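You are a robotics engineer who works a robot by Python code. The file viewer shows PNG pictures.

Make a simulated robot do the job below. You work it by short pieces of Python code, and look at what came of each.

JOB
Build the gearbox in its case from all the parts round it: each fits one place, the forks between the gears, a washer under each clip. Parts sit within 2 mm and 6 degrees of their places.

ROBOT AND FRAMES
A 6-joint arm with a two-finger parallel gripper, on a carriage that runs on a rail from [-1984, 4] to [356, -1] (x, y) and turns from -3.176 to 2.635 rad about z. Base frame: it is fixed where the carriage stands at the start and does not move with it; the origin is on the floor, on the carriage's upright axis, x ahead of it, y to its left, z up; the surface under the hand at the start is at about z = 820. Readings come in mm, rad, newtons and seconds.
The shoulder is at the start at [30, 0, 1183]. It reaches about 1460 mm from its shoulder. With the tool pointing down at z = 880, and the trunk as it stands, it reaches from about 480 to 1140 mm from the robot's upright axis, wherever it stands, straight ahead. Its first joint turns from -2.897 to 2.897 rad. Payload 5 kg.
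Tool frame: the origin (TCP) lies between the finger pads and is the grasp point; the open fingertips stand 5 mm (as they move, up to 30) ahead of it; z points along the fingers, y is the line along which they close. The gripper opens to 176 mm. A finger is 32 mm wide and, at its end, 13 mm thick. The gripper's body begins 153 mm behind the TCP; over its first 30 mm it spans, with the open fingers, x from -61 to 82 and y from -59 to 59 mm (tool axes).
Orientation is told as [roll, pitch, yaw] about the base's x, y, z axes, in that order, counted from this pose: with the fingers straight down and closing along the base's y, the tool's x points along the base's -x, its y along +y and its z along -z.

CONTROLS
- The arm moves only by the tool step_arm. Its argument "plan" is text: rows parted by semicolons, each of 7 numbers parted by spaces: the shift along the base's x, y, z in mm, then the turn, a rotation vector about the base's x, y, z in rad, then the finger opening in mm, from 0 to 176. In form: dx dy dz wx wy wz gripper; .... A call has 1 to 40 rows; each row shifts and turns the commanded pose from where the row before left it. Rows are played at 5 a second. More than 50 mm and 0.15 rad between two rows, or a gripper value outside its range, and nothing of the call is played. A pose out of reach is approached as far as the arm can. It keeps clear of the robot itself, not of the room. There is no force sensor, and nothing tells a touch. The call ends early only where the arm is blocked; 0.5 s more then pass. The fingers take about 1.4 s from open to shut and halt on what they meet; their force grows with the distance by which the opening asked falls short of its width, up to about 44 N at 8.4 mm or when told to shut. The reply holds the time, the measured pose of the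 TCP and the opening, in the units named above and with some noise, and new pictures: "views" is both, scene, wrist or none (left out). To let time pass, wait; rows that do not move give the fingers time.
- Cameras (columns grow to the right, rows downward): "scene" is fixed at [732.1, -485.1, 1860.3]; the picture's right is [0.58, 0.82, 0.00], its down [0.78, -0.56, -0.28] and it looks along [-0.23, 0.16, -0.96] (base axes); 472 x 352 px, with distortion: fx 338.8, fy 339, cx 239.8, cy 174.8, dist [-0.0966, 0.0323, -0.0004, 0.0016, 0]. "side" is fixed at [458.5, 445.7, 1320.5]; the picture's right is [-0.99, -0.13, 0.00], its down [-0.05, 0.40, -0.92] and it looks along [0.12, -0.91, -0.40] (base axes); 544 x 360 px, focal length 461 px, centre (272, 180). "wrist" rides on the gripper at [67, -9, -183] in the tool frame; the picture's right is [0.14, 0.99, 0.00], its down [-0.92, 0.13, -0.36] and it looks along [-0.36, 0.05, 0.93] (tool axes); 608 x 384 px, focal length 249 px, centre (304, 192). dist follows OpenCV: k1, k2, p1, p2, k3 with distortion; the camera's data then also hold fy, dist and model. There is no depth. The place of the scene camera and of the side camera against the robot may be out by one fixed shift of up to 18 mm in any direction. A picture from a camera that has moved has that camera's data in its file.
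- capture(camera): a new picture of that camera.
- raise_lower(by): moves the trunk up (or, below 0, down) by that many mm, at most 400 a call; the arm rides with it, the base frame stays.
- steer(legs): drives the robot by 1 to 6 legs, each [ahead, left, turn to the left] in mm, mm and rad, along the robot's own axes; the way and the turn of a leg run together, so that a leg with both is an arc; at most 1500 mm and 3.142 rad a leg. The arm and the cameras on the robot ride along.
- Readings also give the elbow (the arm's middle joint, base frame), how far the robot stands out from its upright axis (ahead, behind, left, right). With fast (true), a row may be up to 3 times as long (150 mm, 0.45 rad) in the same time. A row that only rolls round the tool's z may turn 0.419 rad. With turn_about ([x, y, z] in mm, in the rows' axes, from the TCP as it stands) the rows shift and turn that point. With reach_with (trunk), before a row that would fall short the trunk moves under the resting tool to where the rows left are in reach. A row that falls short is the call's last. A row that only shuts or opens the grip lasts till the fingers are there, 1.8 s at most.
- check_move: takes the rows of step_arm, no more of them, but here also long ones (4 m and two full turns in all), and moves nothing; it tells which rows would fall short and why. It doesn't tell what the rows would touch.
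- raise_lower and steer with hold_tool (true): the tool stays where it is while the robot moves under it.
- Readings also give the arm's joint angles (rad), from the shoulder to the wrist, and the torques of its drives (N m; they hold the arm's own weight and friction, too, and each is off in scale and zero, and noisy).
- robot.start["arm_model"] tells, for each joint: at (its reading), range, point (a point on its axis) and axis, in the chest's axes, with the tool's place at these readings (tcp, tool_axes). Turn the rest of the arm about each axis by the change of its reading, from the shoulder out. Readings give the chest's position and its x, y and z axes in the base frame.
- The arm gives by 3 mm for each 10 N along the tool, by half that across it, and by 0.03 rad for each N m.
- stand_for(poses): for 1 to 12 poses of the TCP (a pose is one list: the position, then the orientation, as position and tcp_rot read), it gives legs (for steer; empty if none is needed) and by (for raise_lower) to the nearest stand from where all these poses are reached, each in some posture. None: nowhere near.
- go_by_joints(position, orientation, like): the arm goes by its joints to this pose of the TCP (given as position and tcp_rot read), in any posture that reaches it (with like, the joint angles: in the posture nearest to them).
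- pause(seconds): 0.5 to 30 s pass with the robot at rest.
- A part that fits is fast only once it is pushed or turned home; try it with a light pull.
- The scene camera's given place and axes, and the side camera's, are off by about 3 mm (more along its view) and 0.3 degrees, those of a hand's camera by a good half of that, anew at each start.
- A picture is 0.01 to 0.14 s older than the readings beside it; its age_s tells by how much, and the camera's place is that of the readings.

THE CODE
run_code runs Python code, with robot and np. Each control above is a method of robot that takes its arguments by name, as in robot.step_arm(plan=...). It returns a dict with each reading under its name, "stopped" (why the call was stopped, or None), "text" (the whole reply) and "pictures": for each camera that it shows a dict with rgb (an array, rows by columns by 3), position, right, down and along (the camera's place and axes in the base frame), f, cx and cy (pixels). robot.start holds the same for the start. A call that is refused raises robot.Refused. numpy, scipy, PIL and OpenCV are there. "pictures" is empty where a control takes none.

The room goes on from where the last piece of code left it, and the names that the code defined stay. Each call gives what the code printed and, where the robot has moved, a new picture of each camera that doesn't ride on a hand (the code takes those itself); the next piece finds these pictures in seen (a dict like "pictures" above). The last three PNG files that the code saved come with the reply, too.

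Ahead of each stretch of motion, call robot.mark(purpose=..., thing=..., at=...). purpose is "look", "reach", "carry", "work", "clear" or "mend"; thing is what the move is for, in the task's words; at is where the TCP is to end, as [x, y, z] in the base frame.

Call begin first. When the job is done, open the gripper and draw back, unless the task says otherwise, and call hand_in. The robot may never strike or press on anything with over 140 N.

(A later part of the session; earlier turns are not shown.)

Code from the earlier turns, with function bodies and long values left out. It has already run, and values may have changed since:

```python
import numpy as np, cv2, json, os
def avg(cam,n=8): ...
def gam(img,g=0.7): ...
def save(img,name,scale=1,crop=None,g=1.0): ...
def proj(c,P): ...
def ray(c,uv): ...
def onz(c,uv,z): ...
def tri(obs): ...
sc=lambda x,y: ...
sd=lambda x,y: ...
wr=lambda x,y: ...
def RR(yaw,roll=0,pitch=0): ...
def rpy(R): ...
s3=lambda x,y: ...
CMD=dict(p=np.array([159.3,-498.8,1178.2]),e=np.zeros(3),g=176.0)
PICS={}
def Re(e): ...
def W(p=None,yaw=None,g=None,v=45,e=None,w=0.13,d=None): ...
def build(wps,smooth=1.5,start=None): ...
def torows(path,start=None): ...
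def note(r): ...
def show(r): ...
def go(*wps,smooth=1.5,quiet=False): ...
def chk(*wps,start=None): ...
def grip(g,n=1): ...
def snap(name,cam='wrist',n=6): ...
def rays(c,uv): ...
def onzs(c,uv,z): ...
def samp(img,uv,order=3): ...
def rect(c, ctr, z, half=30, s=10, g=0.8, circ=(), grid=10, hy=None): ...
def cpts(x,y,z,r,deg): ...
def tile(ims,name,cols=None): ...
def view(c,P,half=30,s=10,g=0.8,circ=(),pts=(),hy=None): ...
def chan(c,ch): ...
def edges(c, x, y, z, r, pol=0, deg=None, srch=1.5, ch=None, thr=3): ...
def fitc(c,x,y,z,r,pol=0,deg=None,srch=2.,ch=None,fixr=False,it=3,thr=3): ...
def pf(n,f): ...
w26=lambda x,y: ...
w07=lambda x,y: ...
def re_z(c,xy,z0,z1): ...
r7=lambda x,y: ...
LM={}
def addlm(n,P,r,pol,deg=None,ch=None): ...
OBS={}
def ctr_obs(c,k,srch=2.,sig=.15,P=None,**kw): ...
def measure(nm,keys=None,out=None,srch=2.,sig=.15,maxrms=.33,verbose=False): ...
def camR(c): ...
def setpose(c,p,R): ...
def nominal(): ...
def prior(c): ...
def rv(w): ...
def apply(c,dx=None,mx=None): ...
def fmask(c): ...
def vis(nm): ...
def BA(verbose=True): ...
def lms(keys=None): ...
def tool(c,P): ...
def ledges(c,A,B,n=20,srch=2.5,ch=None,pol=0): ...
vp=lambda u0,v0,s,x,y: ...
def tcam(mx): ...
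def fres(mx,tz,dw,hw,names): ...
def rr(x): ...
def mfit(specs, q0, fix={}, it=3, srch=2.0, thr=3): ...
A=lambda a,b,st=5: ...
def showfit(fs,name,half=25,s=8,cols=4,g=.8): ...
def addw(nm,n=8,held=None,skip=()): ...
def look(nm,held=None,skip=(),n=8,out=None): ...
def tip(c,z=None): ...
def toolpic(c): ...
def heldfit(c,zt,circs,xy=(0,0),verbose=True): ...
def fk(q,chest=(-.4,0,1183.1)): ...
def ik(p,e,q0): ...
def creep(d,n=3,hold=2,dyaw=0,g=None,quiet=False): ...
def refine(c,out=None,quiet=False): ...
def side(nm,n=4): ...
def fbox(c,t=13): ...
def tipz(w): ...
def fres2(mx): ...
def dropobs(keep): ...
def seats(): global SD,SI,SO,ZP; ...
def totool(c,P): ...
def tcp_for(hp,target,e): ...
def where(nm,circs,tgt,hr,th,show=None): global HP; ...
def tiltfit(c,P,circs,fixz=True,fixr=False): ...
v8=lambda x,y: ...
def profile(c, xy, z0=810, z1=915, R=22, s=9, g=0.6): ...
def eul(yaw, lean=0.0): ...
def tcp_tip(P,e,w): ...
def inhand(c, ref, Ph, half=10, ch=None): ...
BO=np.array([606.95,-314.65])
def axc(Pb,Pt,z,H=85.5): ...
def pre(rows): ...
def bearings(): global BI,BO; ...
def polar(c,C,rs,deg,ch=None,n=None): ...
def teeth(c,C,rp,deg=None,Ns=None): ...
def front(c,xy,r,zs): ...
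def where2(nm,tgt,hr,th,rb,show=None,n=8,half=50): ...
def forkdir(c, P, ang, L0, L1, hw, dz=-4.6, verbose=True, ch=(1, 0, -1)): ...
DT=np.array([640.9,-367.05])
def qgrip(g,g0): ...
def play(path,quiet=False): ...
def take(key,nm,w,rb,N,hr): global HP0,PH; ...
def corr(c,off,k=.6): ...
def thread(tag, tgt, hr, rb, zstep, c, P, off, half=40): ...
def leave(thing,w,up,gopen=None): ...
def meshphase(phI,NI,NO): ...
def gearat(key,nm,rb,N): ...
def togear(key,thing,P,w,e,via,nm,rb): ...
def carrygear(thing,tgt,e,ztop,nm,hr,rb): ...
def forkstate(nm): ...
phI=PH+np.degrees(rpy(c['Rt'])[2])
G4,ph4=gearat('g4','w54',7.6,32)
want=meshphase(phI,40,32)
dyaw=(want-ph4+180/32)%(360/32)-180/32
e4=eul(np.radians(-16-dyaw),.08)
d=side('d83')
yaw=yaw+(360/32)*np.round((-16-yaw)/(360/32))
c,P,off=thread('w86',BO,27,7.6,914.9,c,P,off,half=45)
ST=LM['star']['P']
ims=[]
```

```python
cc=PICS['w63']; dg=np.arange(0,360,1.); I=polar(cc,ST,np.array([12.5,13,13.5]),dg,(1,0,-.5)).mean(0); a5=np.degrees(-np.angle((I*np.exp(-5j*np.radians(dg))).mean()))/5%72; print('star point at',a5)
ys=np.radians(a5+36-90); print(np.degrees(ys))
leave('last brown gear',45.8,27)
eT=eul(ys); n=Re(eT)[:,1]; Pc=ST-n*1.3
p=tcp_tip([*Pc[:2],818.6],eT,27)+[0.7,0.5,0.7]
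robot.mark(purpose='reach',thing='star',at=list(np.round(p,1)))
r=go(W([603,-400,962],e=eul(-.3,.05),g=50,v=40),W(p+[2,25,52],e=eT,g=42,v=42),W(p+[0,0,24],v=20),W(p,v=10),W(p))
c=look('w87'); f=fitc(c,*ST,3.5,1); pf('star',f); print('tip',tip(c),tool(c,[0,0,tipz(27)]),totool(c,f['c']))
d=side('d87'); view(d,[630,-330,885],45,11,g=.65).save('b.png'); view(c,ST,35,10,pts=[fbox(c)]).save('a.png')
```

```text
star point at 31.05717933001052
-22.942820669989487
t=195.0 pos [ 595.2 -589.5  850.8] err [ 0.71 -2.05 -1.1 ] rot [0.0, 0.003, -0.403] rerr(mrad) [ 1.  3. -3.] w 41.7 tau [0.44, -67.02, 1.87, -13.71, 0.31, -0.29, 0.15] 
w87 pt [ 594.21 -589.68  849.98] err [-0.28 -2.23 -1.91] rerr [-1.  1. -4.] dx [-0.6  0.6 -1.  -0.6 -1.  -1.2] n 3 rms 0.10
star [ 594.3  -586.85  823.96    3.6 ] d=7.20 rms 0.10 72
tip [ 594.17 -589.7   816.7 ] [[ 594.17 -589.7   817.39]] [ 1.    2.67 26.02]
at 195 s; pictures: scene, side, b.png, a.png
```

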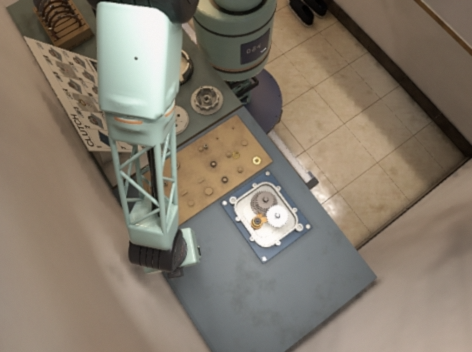

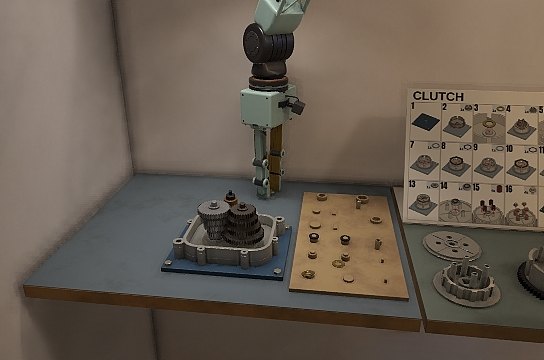

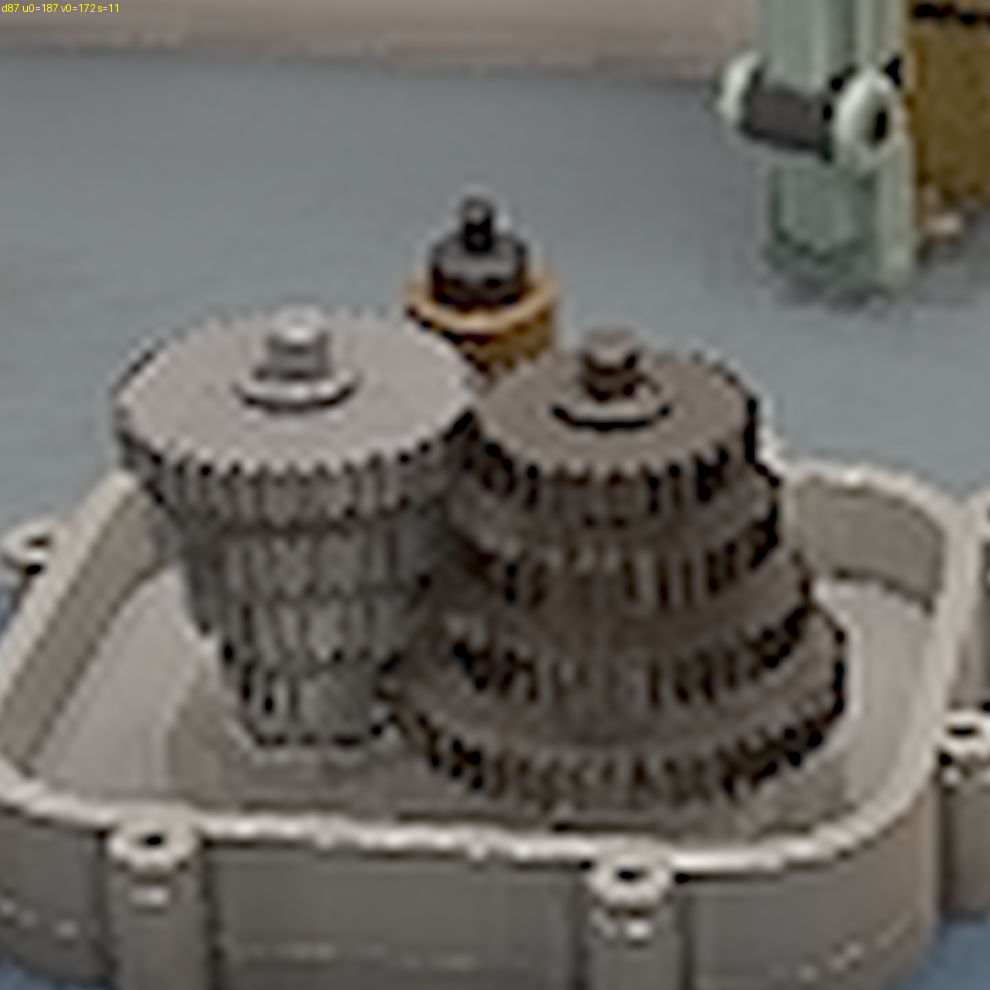

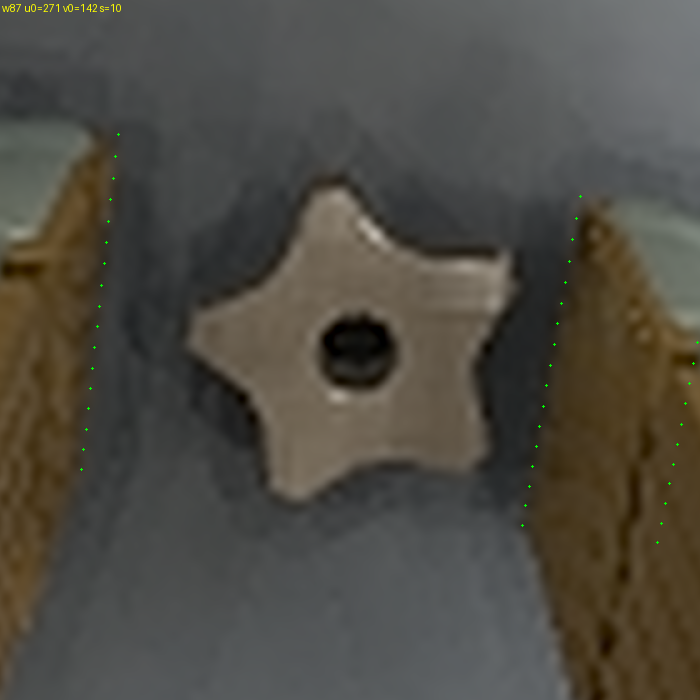

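```python
dd=n*0.7+[0,0,.3]
P1,st=pre([(dd,34),(dd,34),(dd,15)]); play(P1)
LM['star']['alive']=False
c=look('w88',held=(16,24,36),n=12); f=fitc(c,*ST,3.6,1); pf('star',f); HP0=totool(c,f['c']); print(HP0,tip(c))
view(c,ST,35,10,circ=[f['c']]).save('a.png')
for nm in ('w57','w65'): pf(nm+' pin',fitc(PICS[nm],*DT,923.0,3.1,'v',srch=1.2,deg=A(-110,110)))
```

```text
t=196.3 pos [ 594.  -587.6  852.8] err [-0.76 -0.8   0.6 ] rot [0.0, 0.003, -0.403] rerr(mrad) [ 1.  3. -3.] w 26.8 tau [0.39, -66.52, 1.77, -12.29, 0.27, -0.44, -0.01] 
w88 pt [ 594.5  -588.64  852.2 ] err [-0.26 -1.84 -0.  ] rerr [-4.  1. -2.] dx [ 1.  -0.4 -0.5 -3.9 -0.8  0.5] n 3 rms 0.19
star [ 594.87 -589.    823.96    3.69] d=7.39 rms 0.18 72
[-0.47 -0.07 28.24] [ 594.46 -588.77  819.61]
w57 pin [ 641.2  -367.13  923.      3.15] d=6.30 rms 0.08 45
w65 pin [ 641.26 -367.08  923.      3.08] d=6.16 rms 0.09 45
at 196 s; pictures: scene, side, a.png
```

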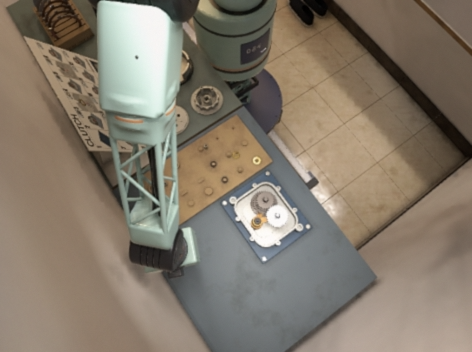

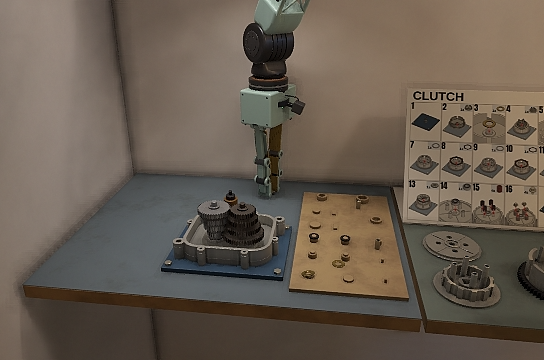

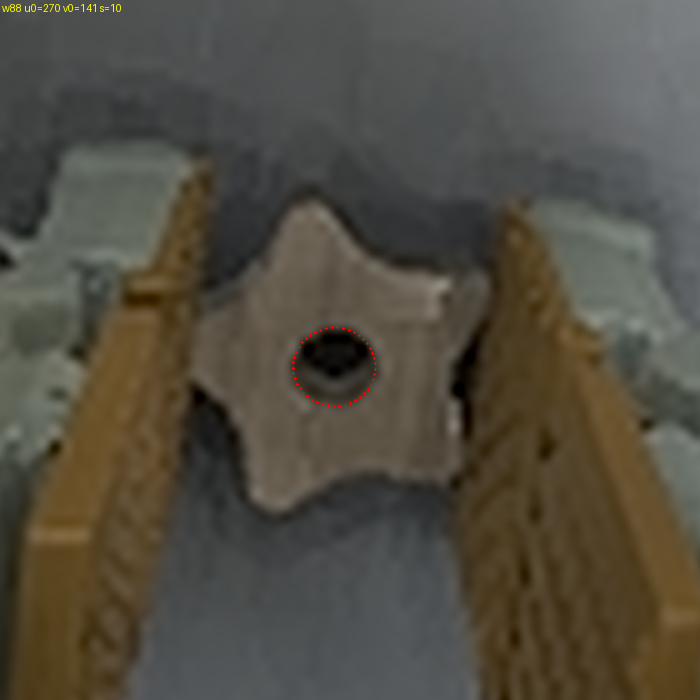

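```python
fs=[]
for nm in ('w80','w81','w81b'):
    f=fitc(PICS[nm],*DT,913.9,9.3,0,srch=1.5,deg=A(120,380),ch=(1,0,-1),fixr=True); pf(nm,f); fs.append(f)
tile([rect(PICS['w80'],DT,913.9,16,16,g=.6,grid=5,circ=[fs[0]['c']]),rect(PICS['w81b'],DT,923.2,16,16,g=.6,grid=5,circ=[(641.2,-367.1,923.2,3)])],'b.png')
PIN=np.array([641.2,-367.15]); eP=CMD['e'].copy()
p=tcp_for(HP0,[*PIN,923.4+3+8],eP)+[0.7,0.5,1.0]
robot.mark(purpose='carry',thing='star',at=list(np.round(tcp_for(HP0,[*PIN,922],eP),1)))
r=go(W(d=[0,0,24],v=20),W(d=[12,55,70],v=42),W(p+[-12,-55,14],v=42),W(p+[-1,-6,12],v=30),W(p,v=7),W(p),W(p))
c,P,off=where2('w89',PIN,16,8,3.6,'a.png',half=30)
```

```text
w80 [ 641.09 -368.69  913.9     9.3 ] d=18.60 rms 0.69 44
w81 [ 640.73 -368.76  913.9     9.3 ] d=18.60 rms 0.61 41
w81b [ 640.9  -368.65  913.9     9.3 ] d=18.60 rms 0.64 42
t=199.0 pos [ 643.2 -368.2  963. ] err [ 1.7  -1.8  -0.64] rot [0.0, 0.003, -0.403] rerr(mrad) [ 1.  3. -3.] w 26.8 tau [0.36, -56.46, 1.5, -13.94, 0.48, -0.24, -0.14] 
w89 pt [ 642.81 -368.36  963.39] err [ 1.32 -1.96 -0.25] rerr [-0.  1. -3.] dx [ 0.2 -0.6 -0.  -1.2 -1.5 -0.2] n 10 rms 0.06
held [ 643.19 -368.62  935.15] OFF [ 1.99 -1.47] bottom 927.15 | bore fit shift [-0.09  0.05] d 7.90 rms 0.18
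at 199 s; pictures: scene, side, b.png, a.png
```

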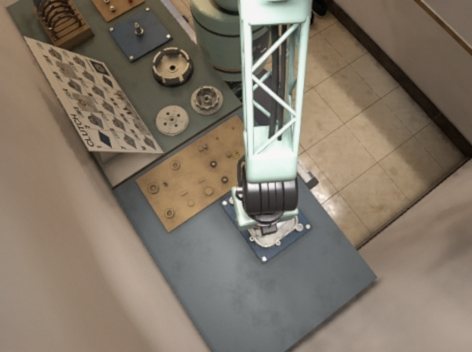

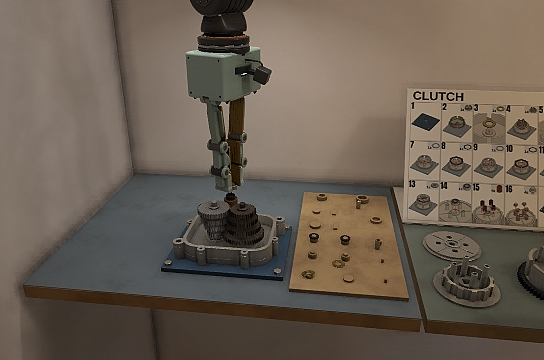

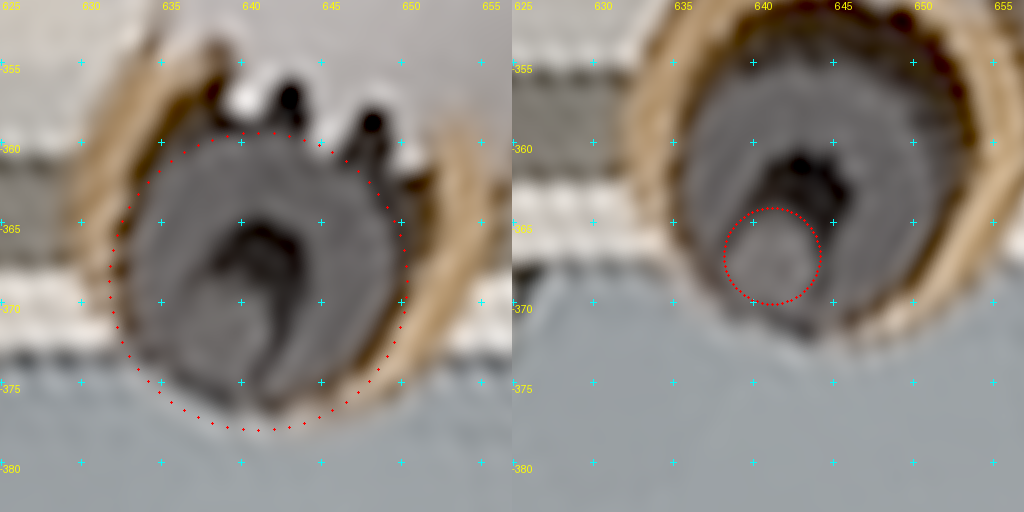

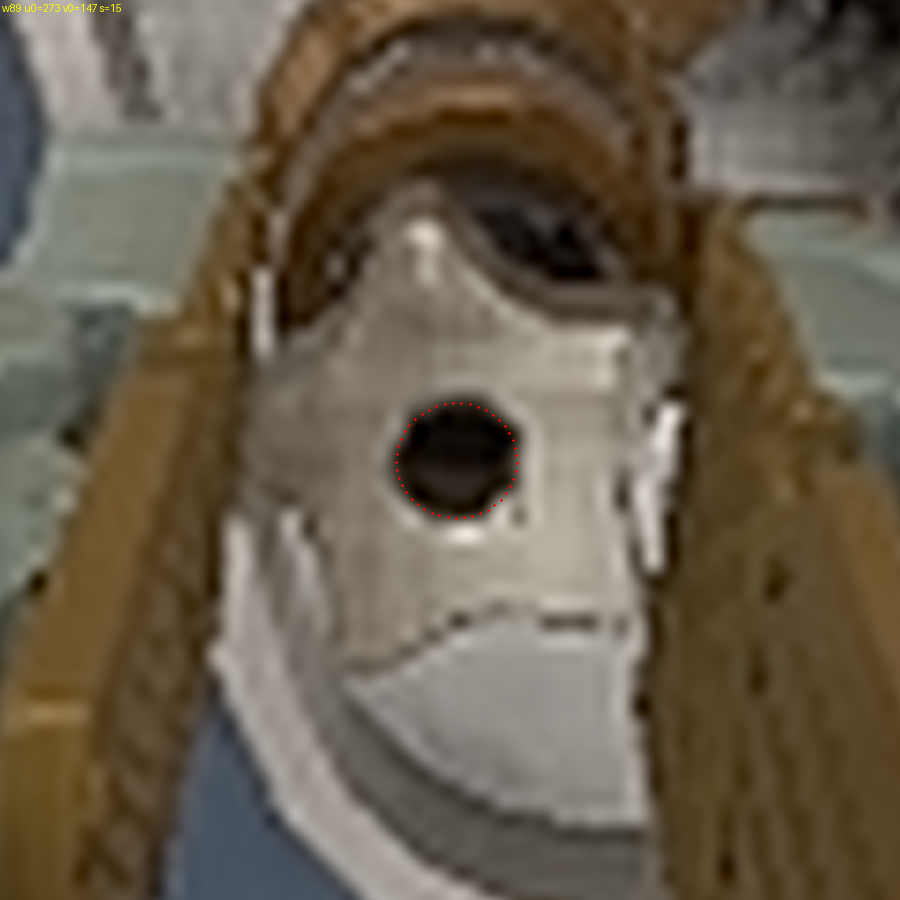

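```python
PIN=np.array([641.15,-367.35]); off=P[:2]-PIN
def centre(tag,tgt,hr,th,rb,c,off,tol,dz=-2.,tries=4):
    P=tool(c,HP0)[0]
    for i in range(tries):
        if np.hypot(*off)<tol and (i>0 or dz==0): break
        creep([*corr(c,off,.6),dz if i==0 else 0],2,2); c,P,off=where2(tag+'c%d'%i,tgt,hr,th,rb)
    return c,P,off
c,P,off=centre('w90',PIN,16,8,3.6,c,off,.7,-2.3)
```

```text
t=199.9 pos [ 640.9 -368.7  962.3] err [ 0.23 -2.7   0.96] rot [0.0, 0.003, -0.403] rerr(mrad) [ 1.  3. -3.] w 26.8 tau [0.81, -56.08, 0.88, -13.87, 0.3, -0.4, -0.02] 
w90c0 pt [ 641.98 -367.74  961.91] err [ 1.3  -1.73  0.57] rerr [-1.  1. -3.] dx [ 0.9  0.8 -0.2 -1.2 -1.5 -0.6] n 10 rms 0.05
held [ 642.34 -368.    933.67] OFF [ 1.19 -0.65] bottom 925.67 | bore fit shift [-0.13  0.05] d 7.92 rms 0.18
t=200.8 pos [ 640.9 -368.7  962.3] err [ 0.22 -2.61  0.96] rot [0.0, 0.003, -0.403] rerr(mrad) [ 1.  3. -3.] w 26.8 tau [0.45, -56.44, 0.89, -12.96, 0.33, -0.26, -0.12] 
w90c1 pt [ 641.98 -367.77  961.96] err [ 1.3  -1.68  0.62] rerr [-1.  1. -3.] dx [ 0.9  0.8 -0.1 -1.2 -1.7 -0.5] n 10 rms 0.05
held [ 642.36 -368.04  933.72] OFF [ 1.21 -0.69] bottom 925.72 | bore fit shift [-0.1   0.04] d 7.90 rms 0.18
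t=201.7 pos [ 640.9 -368.7  962.3] err [ 0.23 -2.59  0.96] rot [0.0, 0.003, -0.403] rerr(mrad) [ 1.  3. -3.] w 26.8 tau [0.97, -57.36, 2.09, -13.27, 0.33, -0.35, -0.16] 
w90c2 pt [ 641.98 -367.75  961.95] err [ 1.31 -1.64  0.61] rerr [-1.  1. -3.] dx [ 0.9  0.8 -0.1 -1.2 -1.7 -0.5] n 10 rms 0.06
held [ 642.35 -368.02  933.71] OFF [ 1.2  -0.67] bottom 925.71 | bore fit shift [-0.12  0.07] d 7.94 rms 0.19
t=202.6 pos [ 640.9 -368.7  962.3] err [ 0.23 -2.58  0.96] rot [0.0, 0.003, -0.403] rerr(mrad) [ 1.  3. -3.] w 26.8 tau [0.89, -56.01, 0.8, -12.12, 0.58, -0.27, 0.08] 
w90c3 pt [ 641.98 -367.74  961.95] err [ 1.31 -1.62  0.61] rerr [-1.  1. -3.] dx [ 0.9  0.8 -0.1 -1.3 -1.6 -0.6] n 10 rms 0.05
held [ 642.35 -368.01  933.71] OFF [ 1.2  -0.66] bottom 925.71 | bore fit shift [-0.12  0.07] d 7.94 rms 0.19
at 203 s; pictures: scene, side
```

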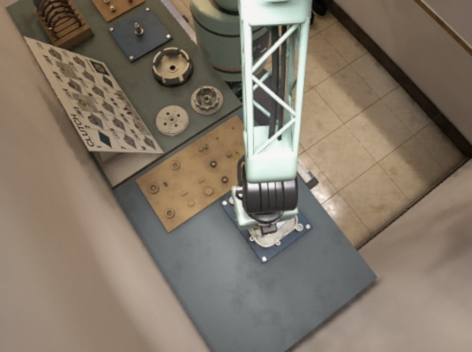

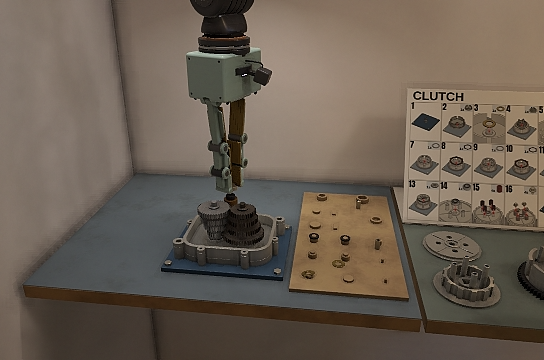

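```python
creep([-1.1,0.6,-1.0],2,1); c,P,off=where2('w91',PIN,16,8,3.6)
```

```text
t=203.3 pos [ 640.6 -367.1  959.1] err [ 1.03 -1.58 -1.24] rot [0.0, 0.003, -0.403] rerr(mrad) [ 1.  3. -3.] w 26.8 tau [0.24, -56.67, 1.0, -13.26, 0.3, -0.28, -0.02] 
w91 pt [ 641.12 -367.12  960.37] err [ 1.55 -1.6   0.03] rerr [-1.  1. -3.] dx [ 0.6  0.4  0.5 -1.4 -0.3 -1. ] n 10 rms 0.06
held [ 641.49 -367.4   932.13] OFF [ 0.34 -0.05] bottom 924.13 | bore fit shift [-0.17  0.05] d 7.95 rms 0.17
at 203 s; pictures: scene, side
```

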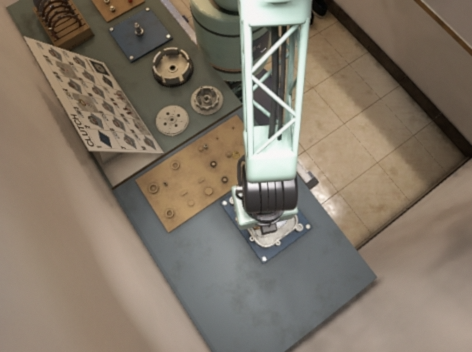

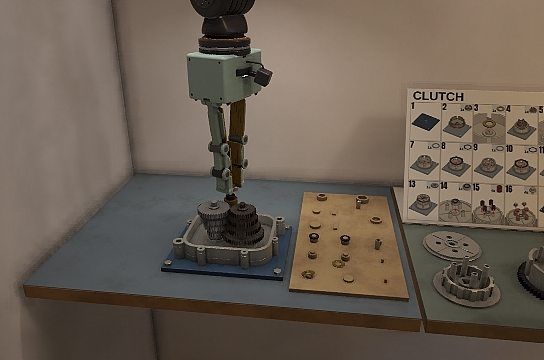

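```python
creep([0,0,-4.5],3,0); c,P,off=where2('w92',PIN,16,8,3.6)
if P[2]-8<921.5:
    creep([0,0,-(CMD['p'][2]-(c['pt'][2]-P[2])-8-911)],4,1); c,P,off=where2('w93',PIN,16,8,3.6,'a.png',half=30)
d=side('d93'); view(d,[*PIN,920],25,16,g=.65).save('b.png')
```

```text
t=204.1 pos [ 641.2 -367.4  955.5] err [ 1.63 -1.88 -0.34] rot [0.0, 0.003, -0.403] rerr(mrad) [ 1.  3. -3.] w 26.8 tau [-0.46, -56.63, 1.59, -13.43, 0.48, -0.19, -0.04] 
w92 pt [ 641.13 -367.18  955.27] err [ 1.56 -1.66 -0.57] rerr [-1.  2. -3.] dx [ 0.2 -0.   0.3 -1.7 -1.  -1. ] n 10 rms 0.07
held [ 641.49 -367.45  927.03] OFF [ 0.34 -0.1 ] bottom 919.03 | bore fit shift [-0.14  0.08] d 7.94 rms 0.19
t=205.2 pos [ 640.6 -367.4  950.7] err [ 1.03 -1.88  3.46] rot [0.001, 0.0, -0.402] rerr(mrad) [ 1. -0. -2.] w 26.8 tau [-0.8, -50.78, 2.06, -9.88, 0.35, -0.16, 0.02] 
w93 pt [ 641.22 -366.86  950.91] err [ 1.64 -1.33  3.67] rerr [-2. -1. -3.] dx [ 0.5  0.7  0.3 -1.5 -0.8 -0.1] n 10 rms 0.06
held [ 641.65 -367.17  922.67] OFF [0.5  0.18] bottom 914.67 | bore fit shift [-0.13  0.04] d 8.01 rms 0.18
at 205 s; pictures: scene, side, a.png, b.png
```

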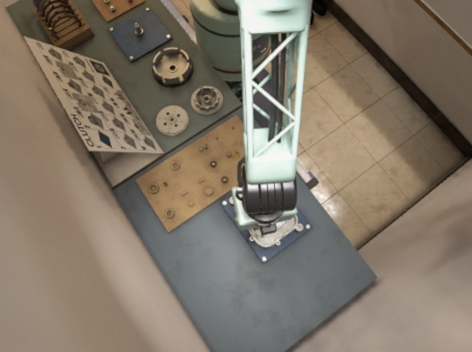

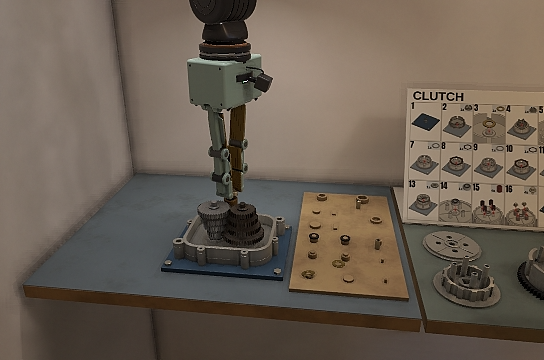

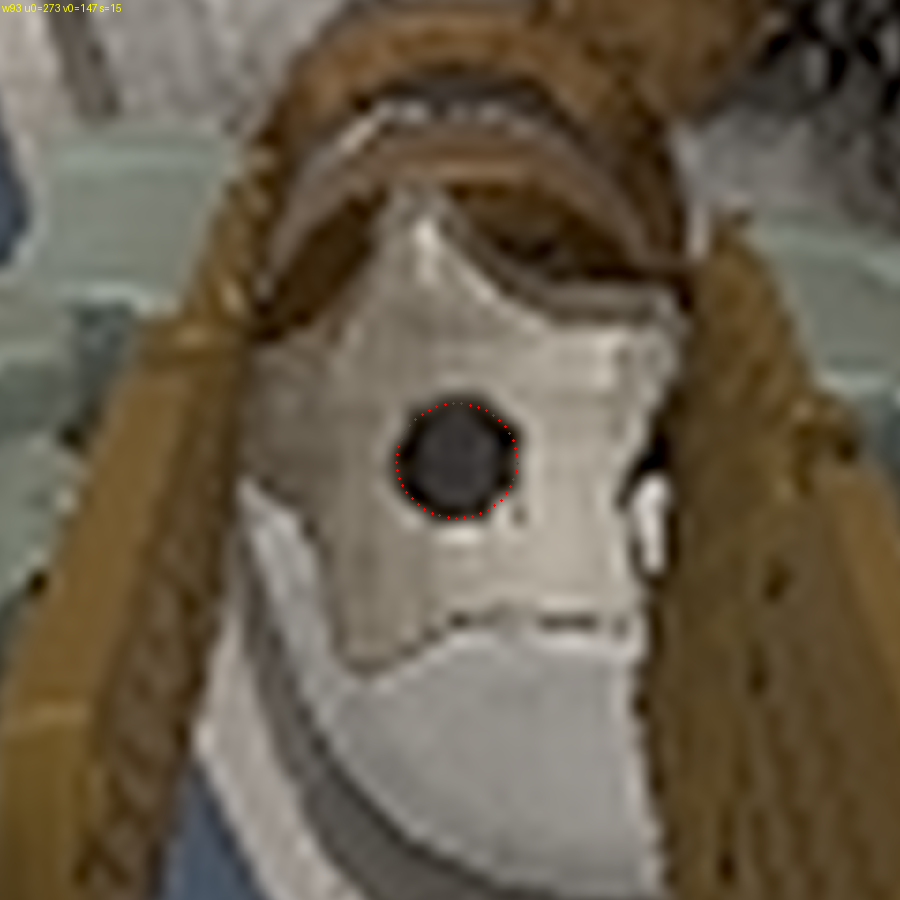

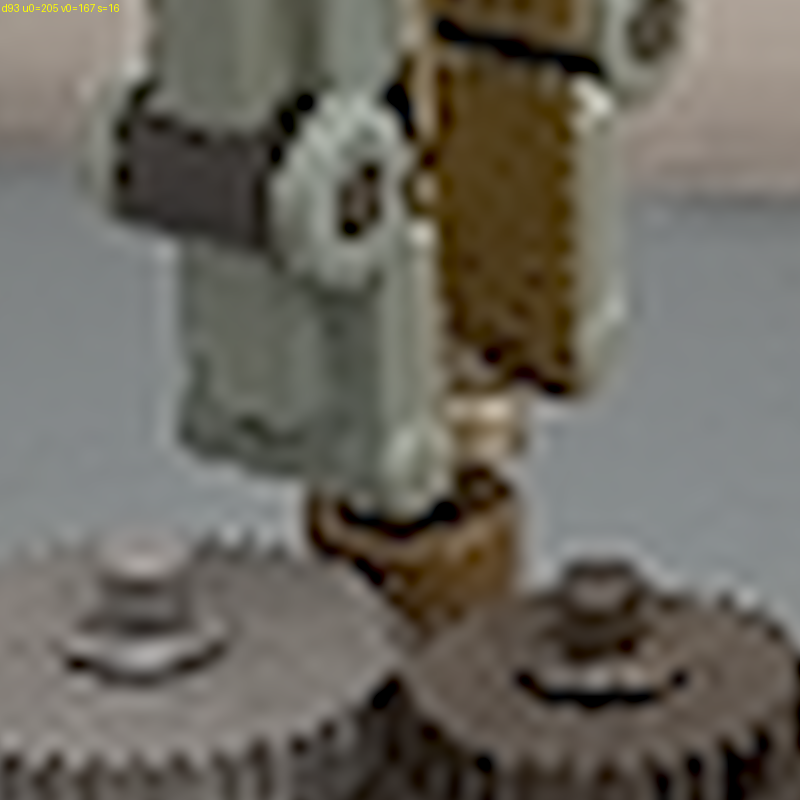

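```python
leave('star',26.8,22,36)
c=look('w94')
e=eul(np.radians(-43),0)
P=tcp_tip([477.9,-245.5,852],e,36)
wps=[W(p=[530,-285,CMD['p'][2]],yaw=-0.65,v=45),W(p=[P[0],P[1],935],e=e,v=40),W(p=P,v=25)]
print(chk(*wps))
robot.mark(purpose='reach',thing='washer',at=list(np.round(tcp_tip([477.9,-245.5,825.5],e,24),1)))
go(*wps)
c2=look('w95')
tile([view(c,[641.15,-367.35,922.7],60,7),view(c2,[477.9,-245.5,828],60,7)],'a.png')
save(c2['rgbf'],'b.png',2)
```

```text
w94 pt [ 639.99 -366.18  974.89] err [ 0.42 -0.66  1.69] rerr [-3. -3. -3.] dx [ 0.3  0.2 -0.2 -1.1 -1.2 -0.5] n 10 rms 0.06
every row is in reach
t=209.3 pos [ 480.8 -248.3  884. ] err [ 2.9  -2.8  -1.09] rot [-0.002, 0.005, -0.748] rerr(mrad) [2. 5. 2.] w 35.9 tau [-0.26, -46.04, 2.12, -5.48, 0.34, -0.26, -0.12] 
w95 pt [ 480.05 -247.3   884.1 ] err [ 2.15 -1.8  -0.99] rerr [-0.  6.  0.] dx [-0.4  0.7  0.2 -0.9  1.  -2.4] n 4 rms 0.07
at 209 s; pictures: scene, side, a.png, b.png
```

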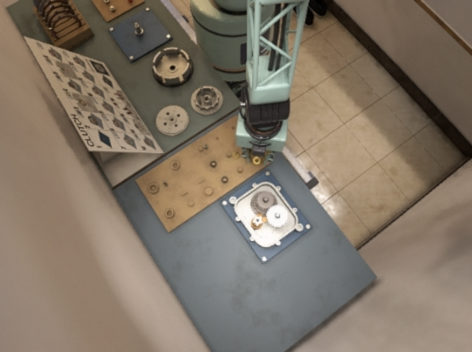

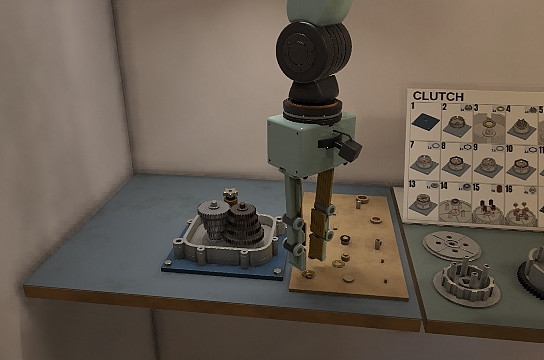

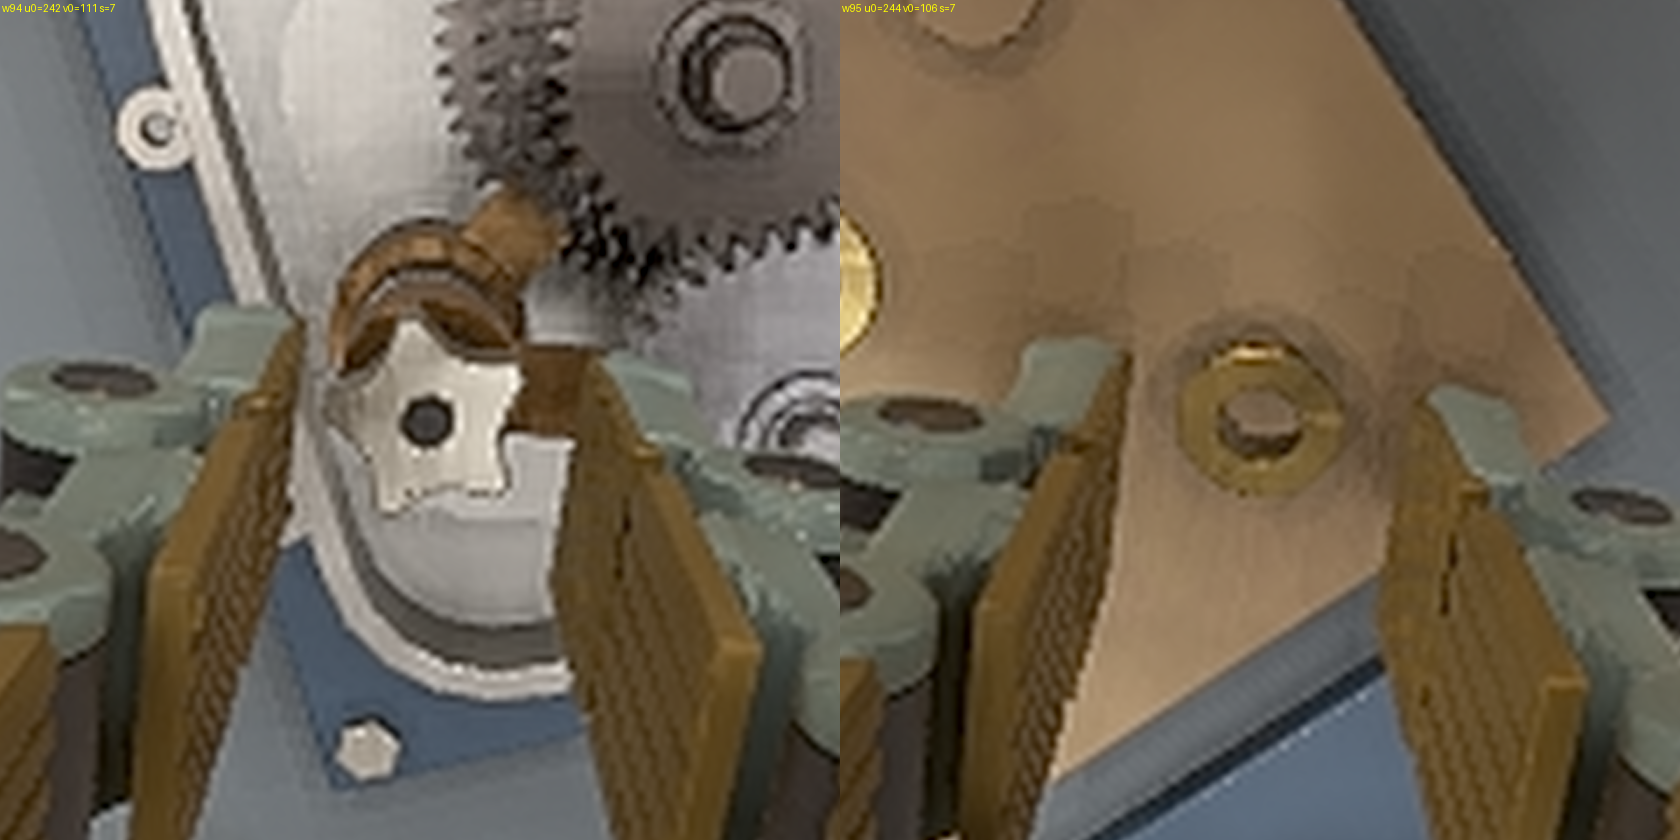

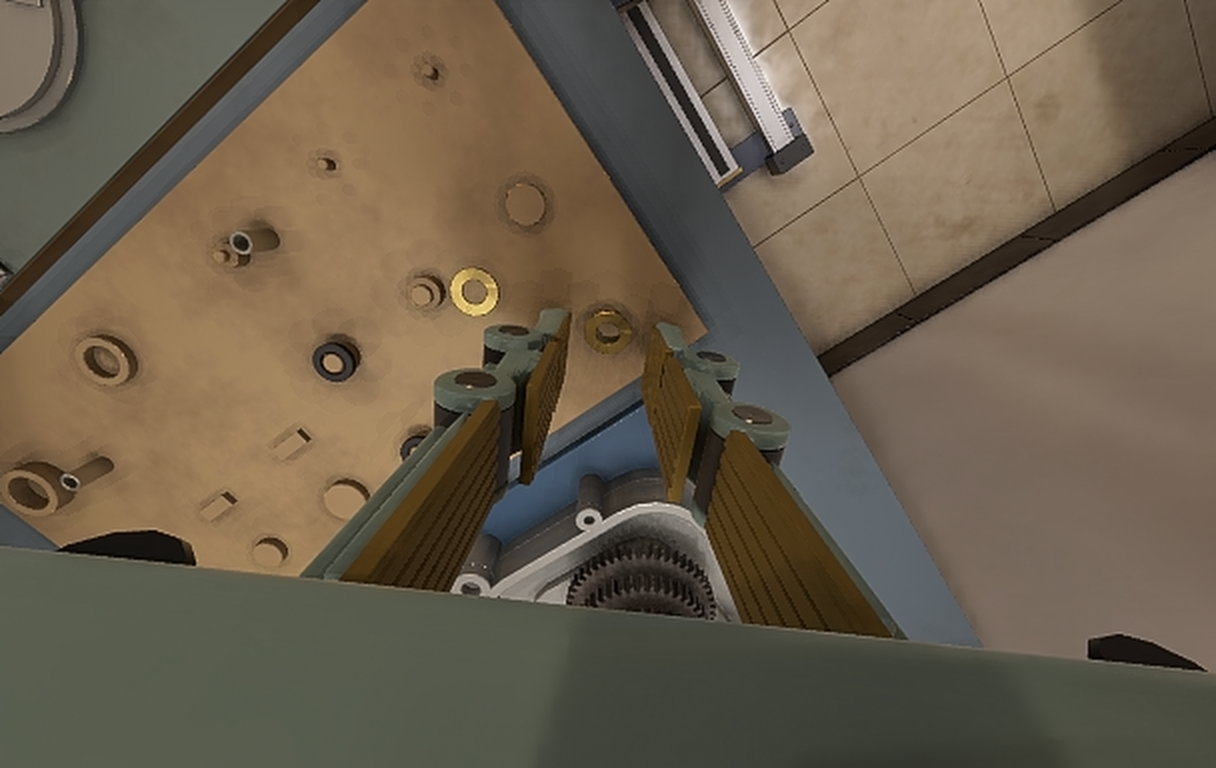

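```python
c=PICS['w95']; d=side('d95',8)
f=fitc(c,477.9,-245.5,828.3,12,-1,ch=(0,1,-.7)); pf('w1 outer',f)
f2=fitc(c,477.9,-245.5,828.3,6,1,ch=(0,1,-.7)); pf('w1 inner',f2)
f3=fitc(c,424.1,-287.75,825.4,12,-1,ch=(0,1,-.7)); pf('w2 outer',f3)
tile([rect(c,[476,-244],828.3,22,18,circ=[f['c']]),view(d,[477.9,-245.5,828.3],22,18,circ=[])],'a.png')
tile([view(d,[424.1,-287.75,825.4],22,18),view(c,[424.1,-287.75,825.4],22,18)],'b.png')
```

```text
w1 outer [ 477.67 -245.44  828.3    10.82] d=21.63 rms 0.48 72
w1 inner [ 477.79 -245.54  828.3     6.05] d=12.09 rms 0.26 68
w2 outer [ 424.07 -287.81  825.4    11.47] d=22.94 rms 0.15 72
at 209 s; pictures: a.png, b.png
```

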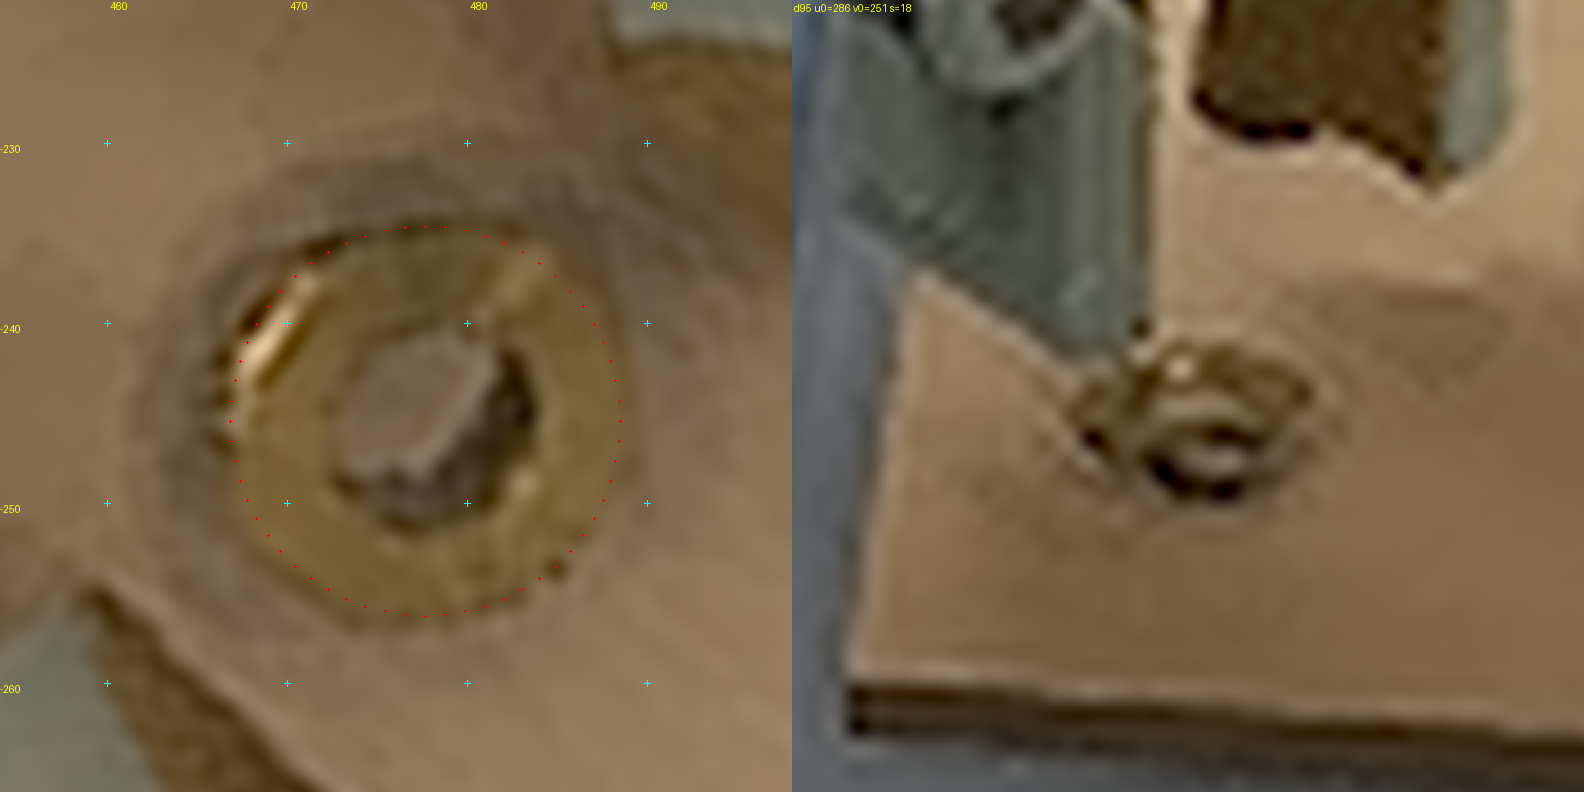

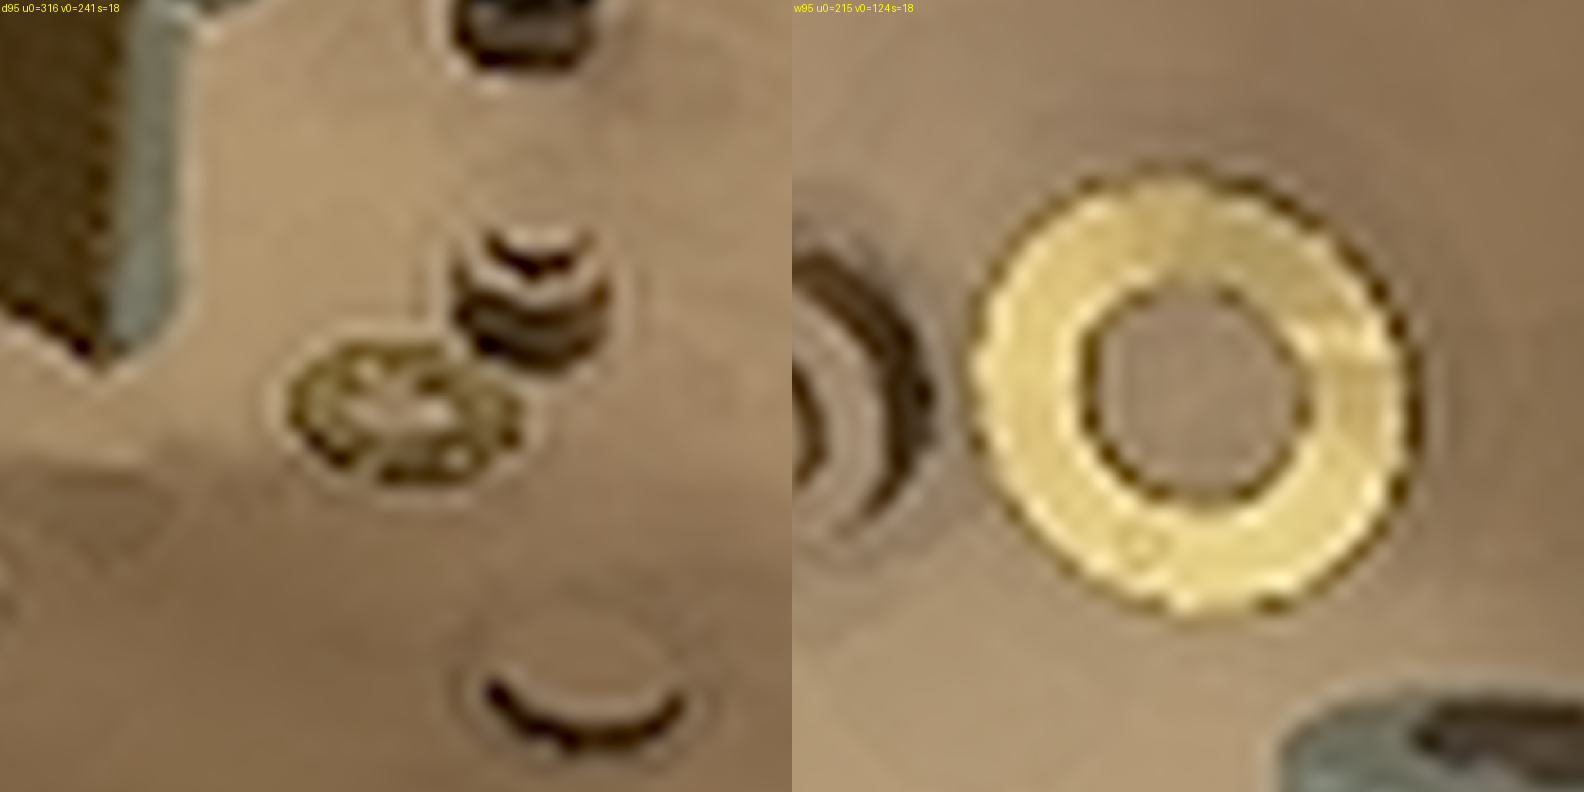

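```python
ks=[k for k in PICS if (k,'w1') in OBS] 
print(ks)
P0=np.array([477.9,-245.5,828.3])
L=[]
for k,c in PICS.items():
    if c.get('cam')!='wrist' or 'pt' not in c: continue
    uv=proj(c,P0)[0]; dist=np.linalg.norm(c['position']-P0); dv=(c['position']-P0)/dist
    if 15<uv[0]<593 and 15<uv[1]<270 and dist<400 and (P0-c['position'])@c['along']>0: L.append((k,round(dist),np.round(dv,2),np.round(uv)))
for l in L: print(l)
ims=[view(PICS[l[0]],P0,18,7) for l in L[:48]]
tile(ims,'a.png',8)
```

```text
['w2', 'S0', 'D0', 'w6', 'w12', 'w14', 'w57', 'w61', 'w85']
('w1', 385, array([-0.3 , -0.48,  0.83]), array([422., 202.]))
('w2', 305, array([ 0.18, -0.32,  0.93]), array([407.,  54.]))
('w6', 264, array([ 0.24, -0.3 ,  0.92]), array([409.,  32.]))
('w7', 258, array([ 0.24, -0.29,  0.92]), array([406.,  29.]))
('w8', 258, array([ 0.24, -0.3 ,  0.92]), array([409.,  29.]))
('w9', 256, array([ 0.25, -0.3 ,  0.92]), array([410.,  28.]))
('w10', 255, array([ 0.24, -0.31,  0.92]), array([411.,  28.]))
('w11', 255, array([ 0.24, -0.31,  0.92]), array([411.,  28.]))
('w12', 266, array([ 0.23, -0.29,  0.93]), array([404.,  31.]))
('w13', 258, array([ 0.24, -0.3 ,  0.92]), array([406.,  30.]))
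('w14', 258, array([-0.1 , -0.4 ,  0.91]), array([420., 108.]))
('w15', 245, array([-0.11, -0.42,  0.9 ]), array([426., 111.]))
('w16', 245, array([-0.11, -0.42,  0.9 ]), array([426., 111.]))
('w24', 301, array([0.4 , 0.09, 0.91]), array([185.,  67.]))
('w25', 295, array([0.41, 0.1 , 0.91]), array([182.,  68.]))
('w26', 288, array([0.41, 0.1 , 0.91]), array([178.,  68.]))
('w30', 326, array([0.53, 0.08, 0.84]), array([130.,  56.]))
('w31', 325, array([0.54, 0.09, 0.84]), array([128.,  57.]))
('w32', 320, array([0.55, 0.08, 0.83]), array([124.,  55.]))
('w33', 314, array([0.56, 0.09, 0.83]), array([118.,  55.]))
('w42', 336, array([ 0.19, -0.15,  0.97]), array([329.,  23.]))
('w46', 316, array([-0.23, -0.6 ,  0.77]), array([472., 196.]))
('w47', 297, array([-0.24, -0.63,  0.74]), array([487., 205.]))
('w48', 297, array([-0.24, -0.63,  0.74]), array([487., 205.]))
('w57', 364, array([ 0.33, -0.33,  0.89]), array([451.,  60.]))
('w58a', 325, array([ 0.36, -0.36,  0.86]), array([472.,  59.]))
('w58b', 325, array([ 0.37, -0.36,  0.86]), array([474.,  58.]))
('w58c', 318, array([ 0.37, -0.37,  0.85]), array([478.,  56.]))
('w58d', 309, array([ 0.38, -0.38,  0.84]), array([486.,  55.]))
('w61', 338, array([ 0.2 , -0.14,  0.97]), array([323.,  21.]))
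('w63', 367, array([ 0.19, -0.79,  0.58]), array([583., 230.]))
('w64', 366, array([ 0.19, -0.79,  0.58]), array([582., 231.]))
('w65', 368, array([ 0.36, -0.3 ,  0.88]), array([447.,  63.]))
('w66a', 343, array([ 0.38, -0.33,  0.87]), array([460.,  61.]))
('w66c', 337, array([ 0.39, -0.33,  0.86]), array([464.,  59.]))
('w66d', 328, array([ 0.4 , -0.34,  0.86]), array([469.,  58.]))
('w69', 337, array([ 0.19, -0.16,  0.97]), array([335.,  23.]))
('w70a', 310, array([ 0.21, -0.17,  0.96]), array([338.,  16.]))
('w71', 343, array([-0.21, -0.74,  0.64]), array([551., 213.]))
('w72', 344, array([-0.21, -0.74,  0.64]), array([548., 212.]))
('w73', 376, array([ 0.47, -0.15,  0.87]), array([148.,  82.]))
('w74', 366, array([ 0.49, -0.15,  0.86]), array([143.,  80.]))
('w75', 358, array([ 0.5 , -0.16,  0.85]), array([137.,  80.]))
('w76', 349, array([ 0.51, -0.16,  0.84]), array([131.,  79.]))
('w77', 344, array([ 0.52, -0.16,  0.84]), array([127.,  79.]))
('w80', 394, array([ 0.55, -0.03,  0.83]), array([160., 172.]))
('w81', 390, array([ 0.56, -0.03,  0.83]), array([159., 174.]))
('w81b', 389, array([ 0.56, -0.03,  0.83]), array([160., 175.]))
('w82a', 383, array([ 0.57, -0.03,  0.82]), array([156., 177.]))
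('w82c', 376, array([ 0.58, -0.03,  0.81]), array([153., 178.]))
('w82d', 367, array([ 0.6 , -0.03,  0.8 ]), array([149., 181.]))
('w85', 329, array([ 0.14, -0.17,  0.98]), array([353.,  17.]))
('w95', 249, array([-0.21,  0.15,  0.97]), array([304., 166.]))
at 209 s; pictures: none, as the robot has not moved
```

```python
sel=['w2','w6','w14','w15','w24','w30','w42','w46','w57','w61','w63','w71','w73','w80','w85','w95']
ims=[view(PICS[k],P0,18,9) for k in sel]
tile(ims,'t1.png',4)
print(len(ims))
```

```text
16
at 209 s; pictures: t1.png
```

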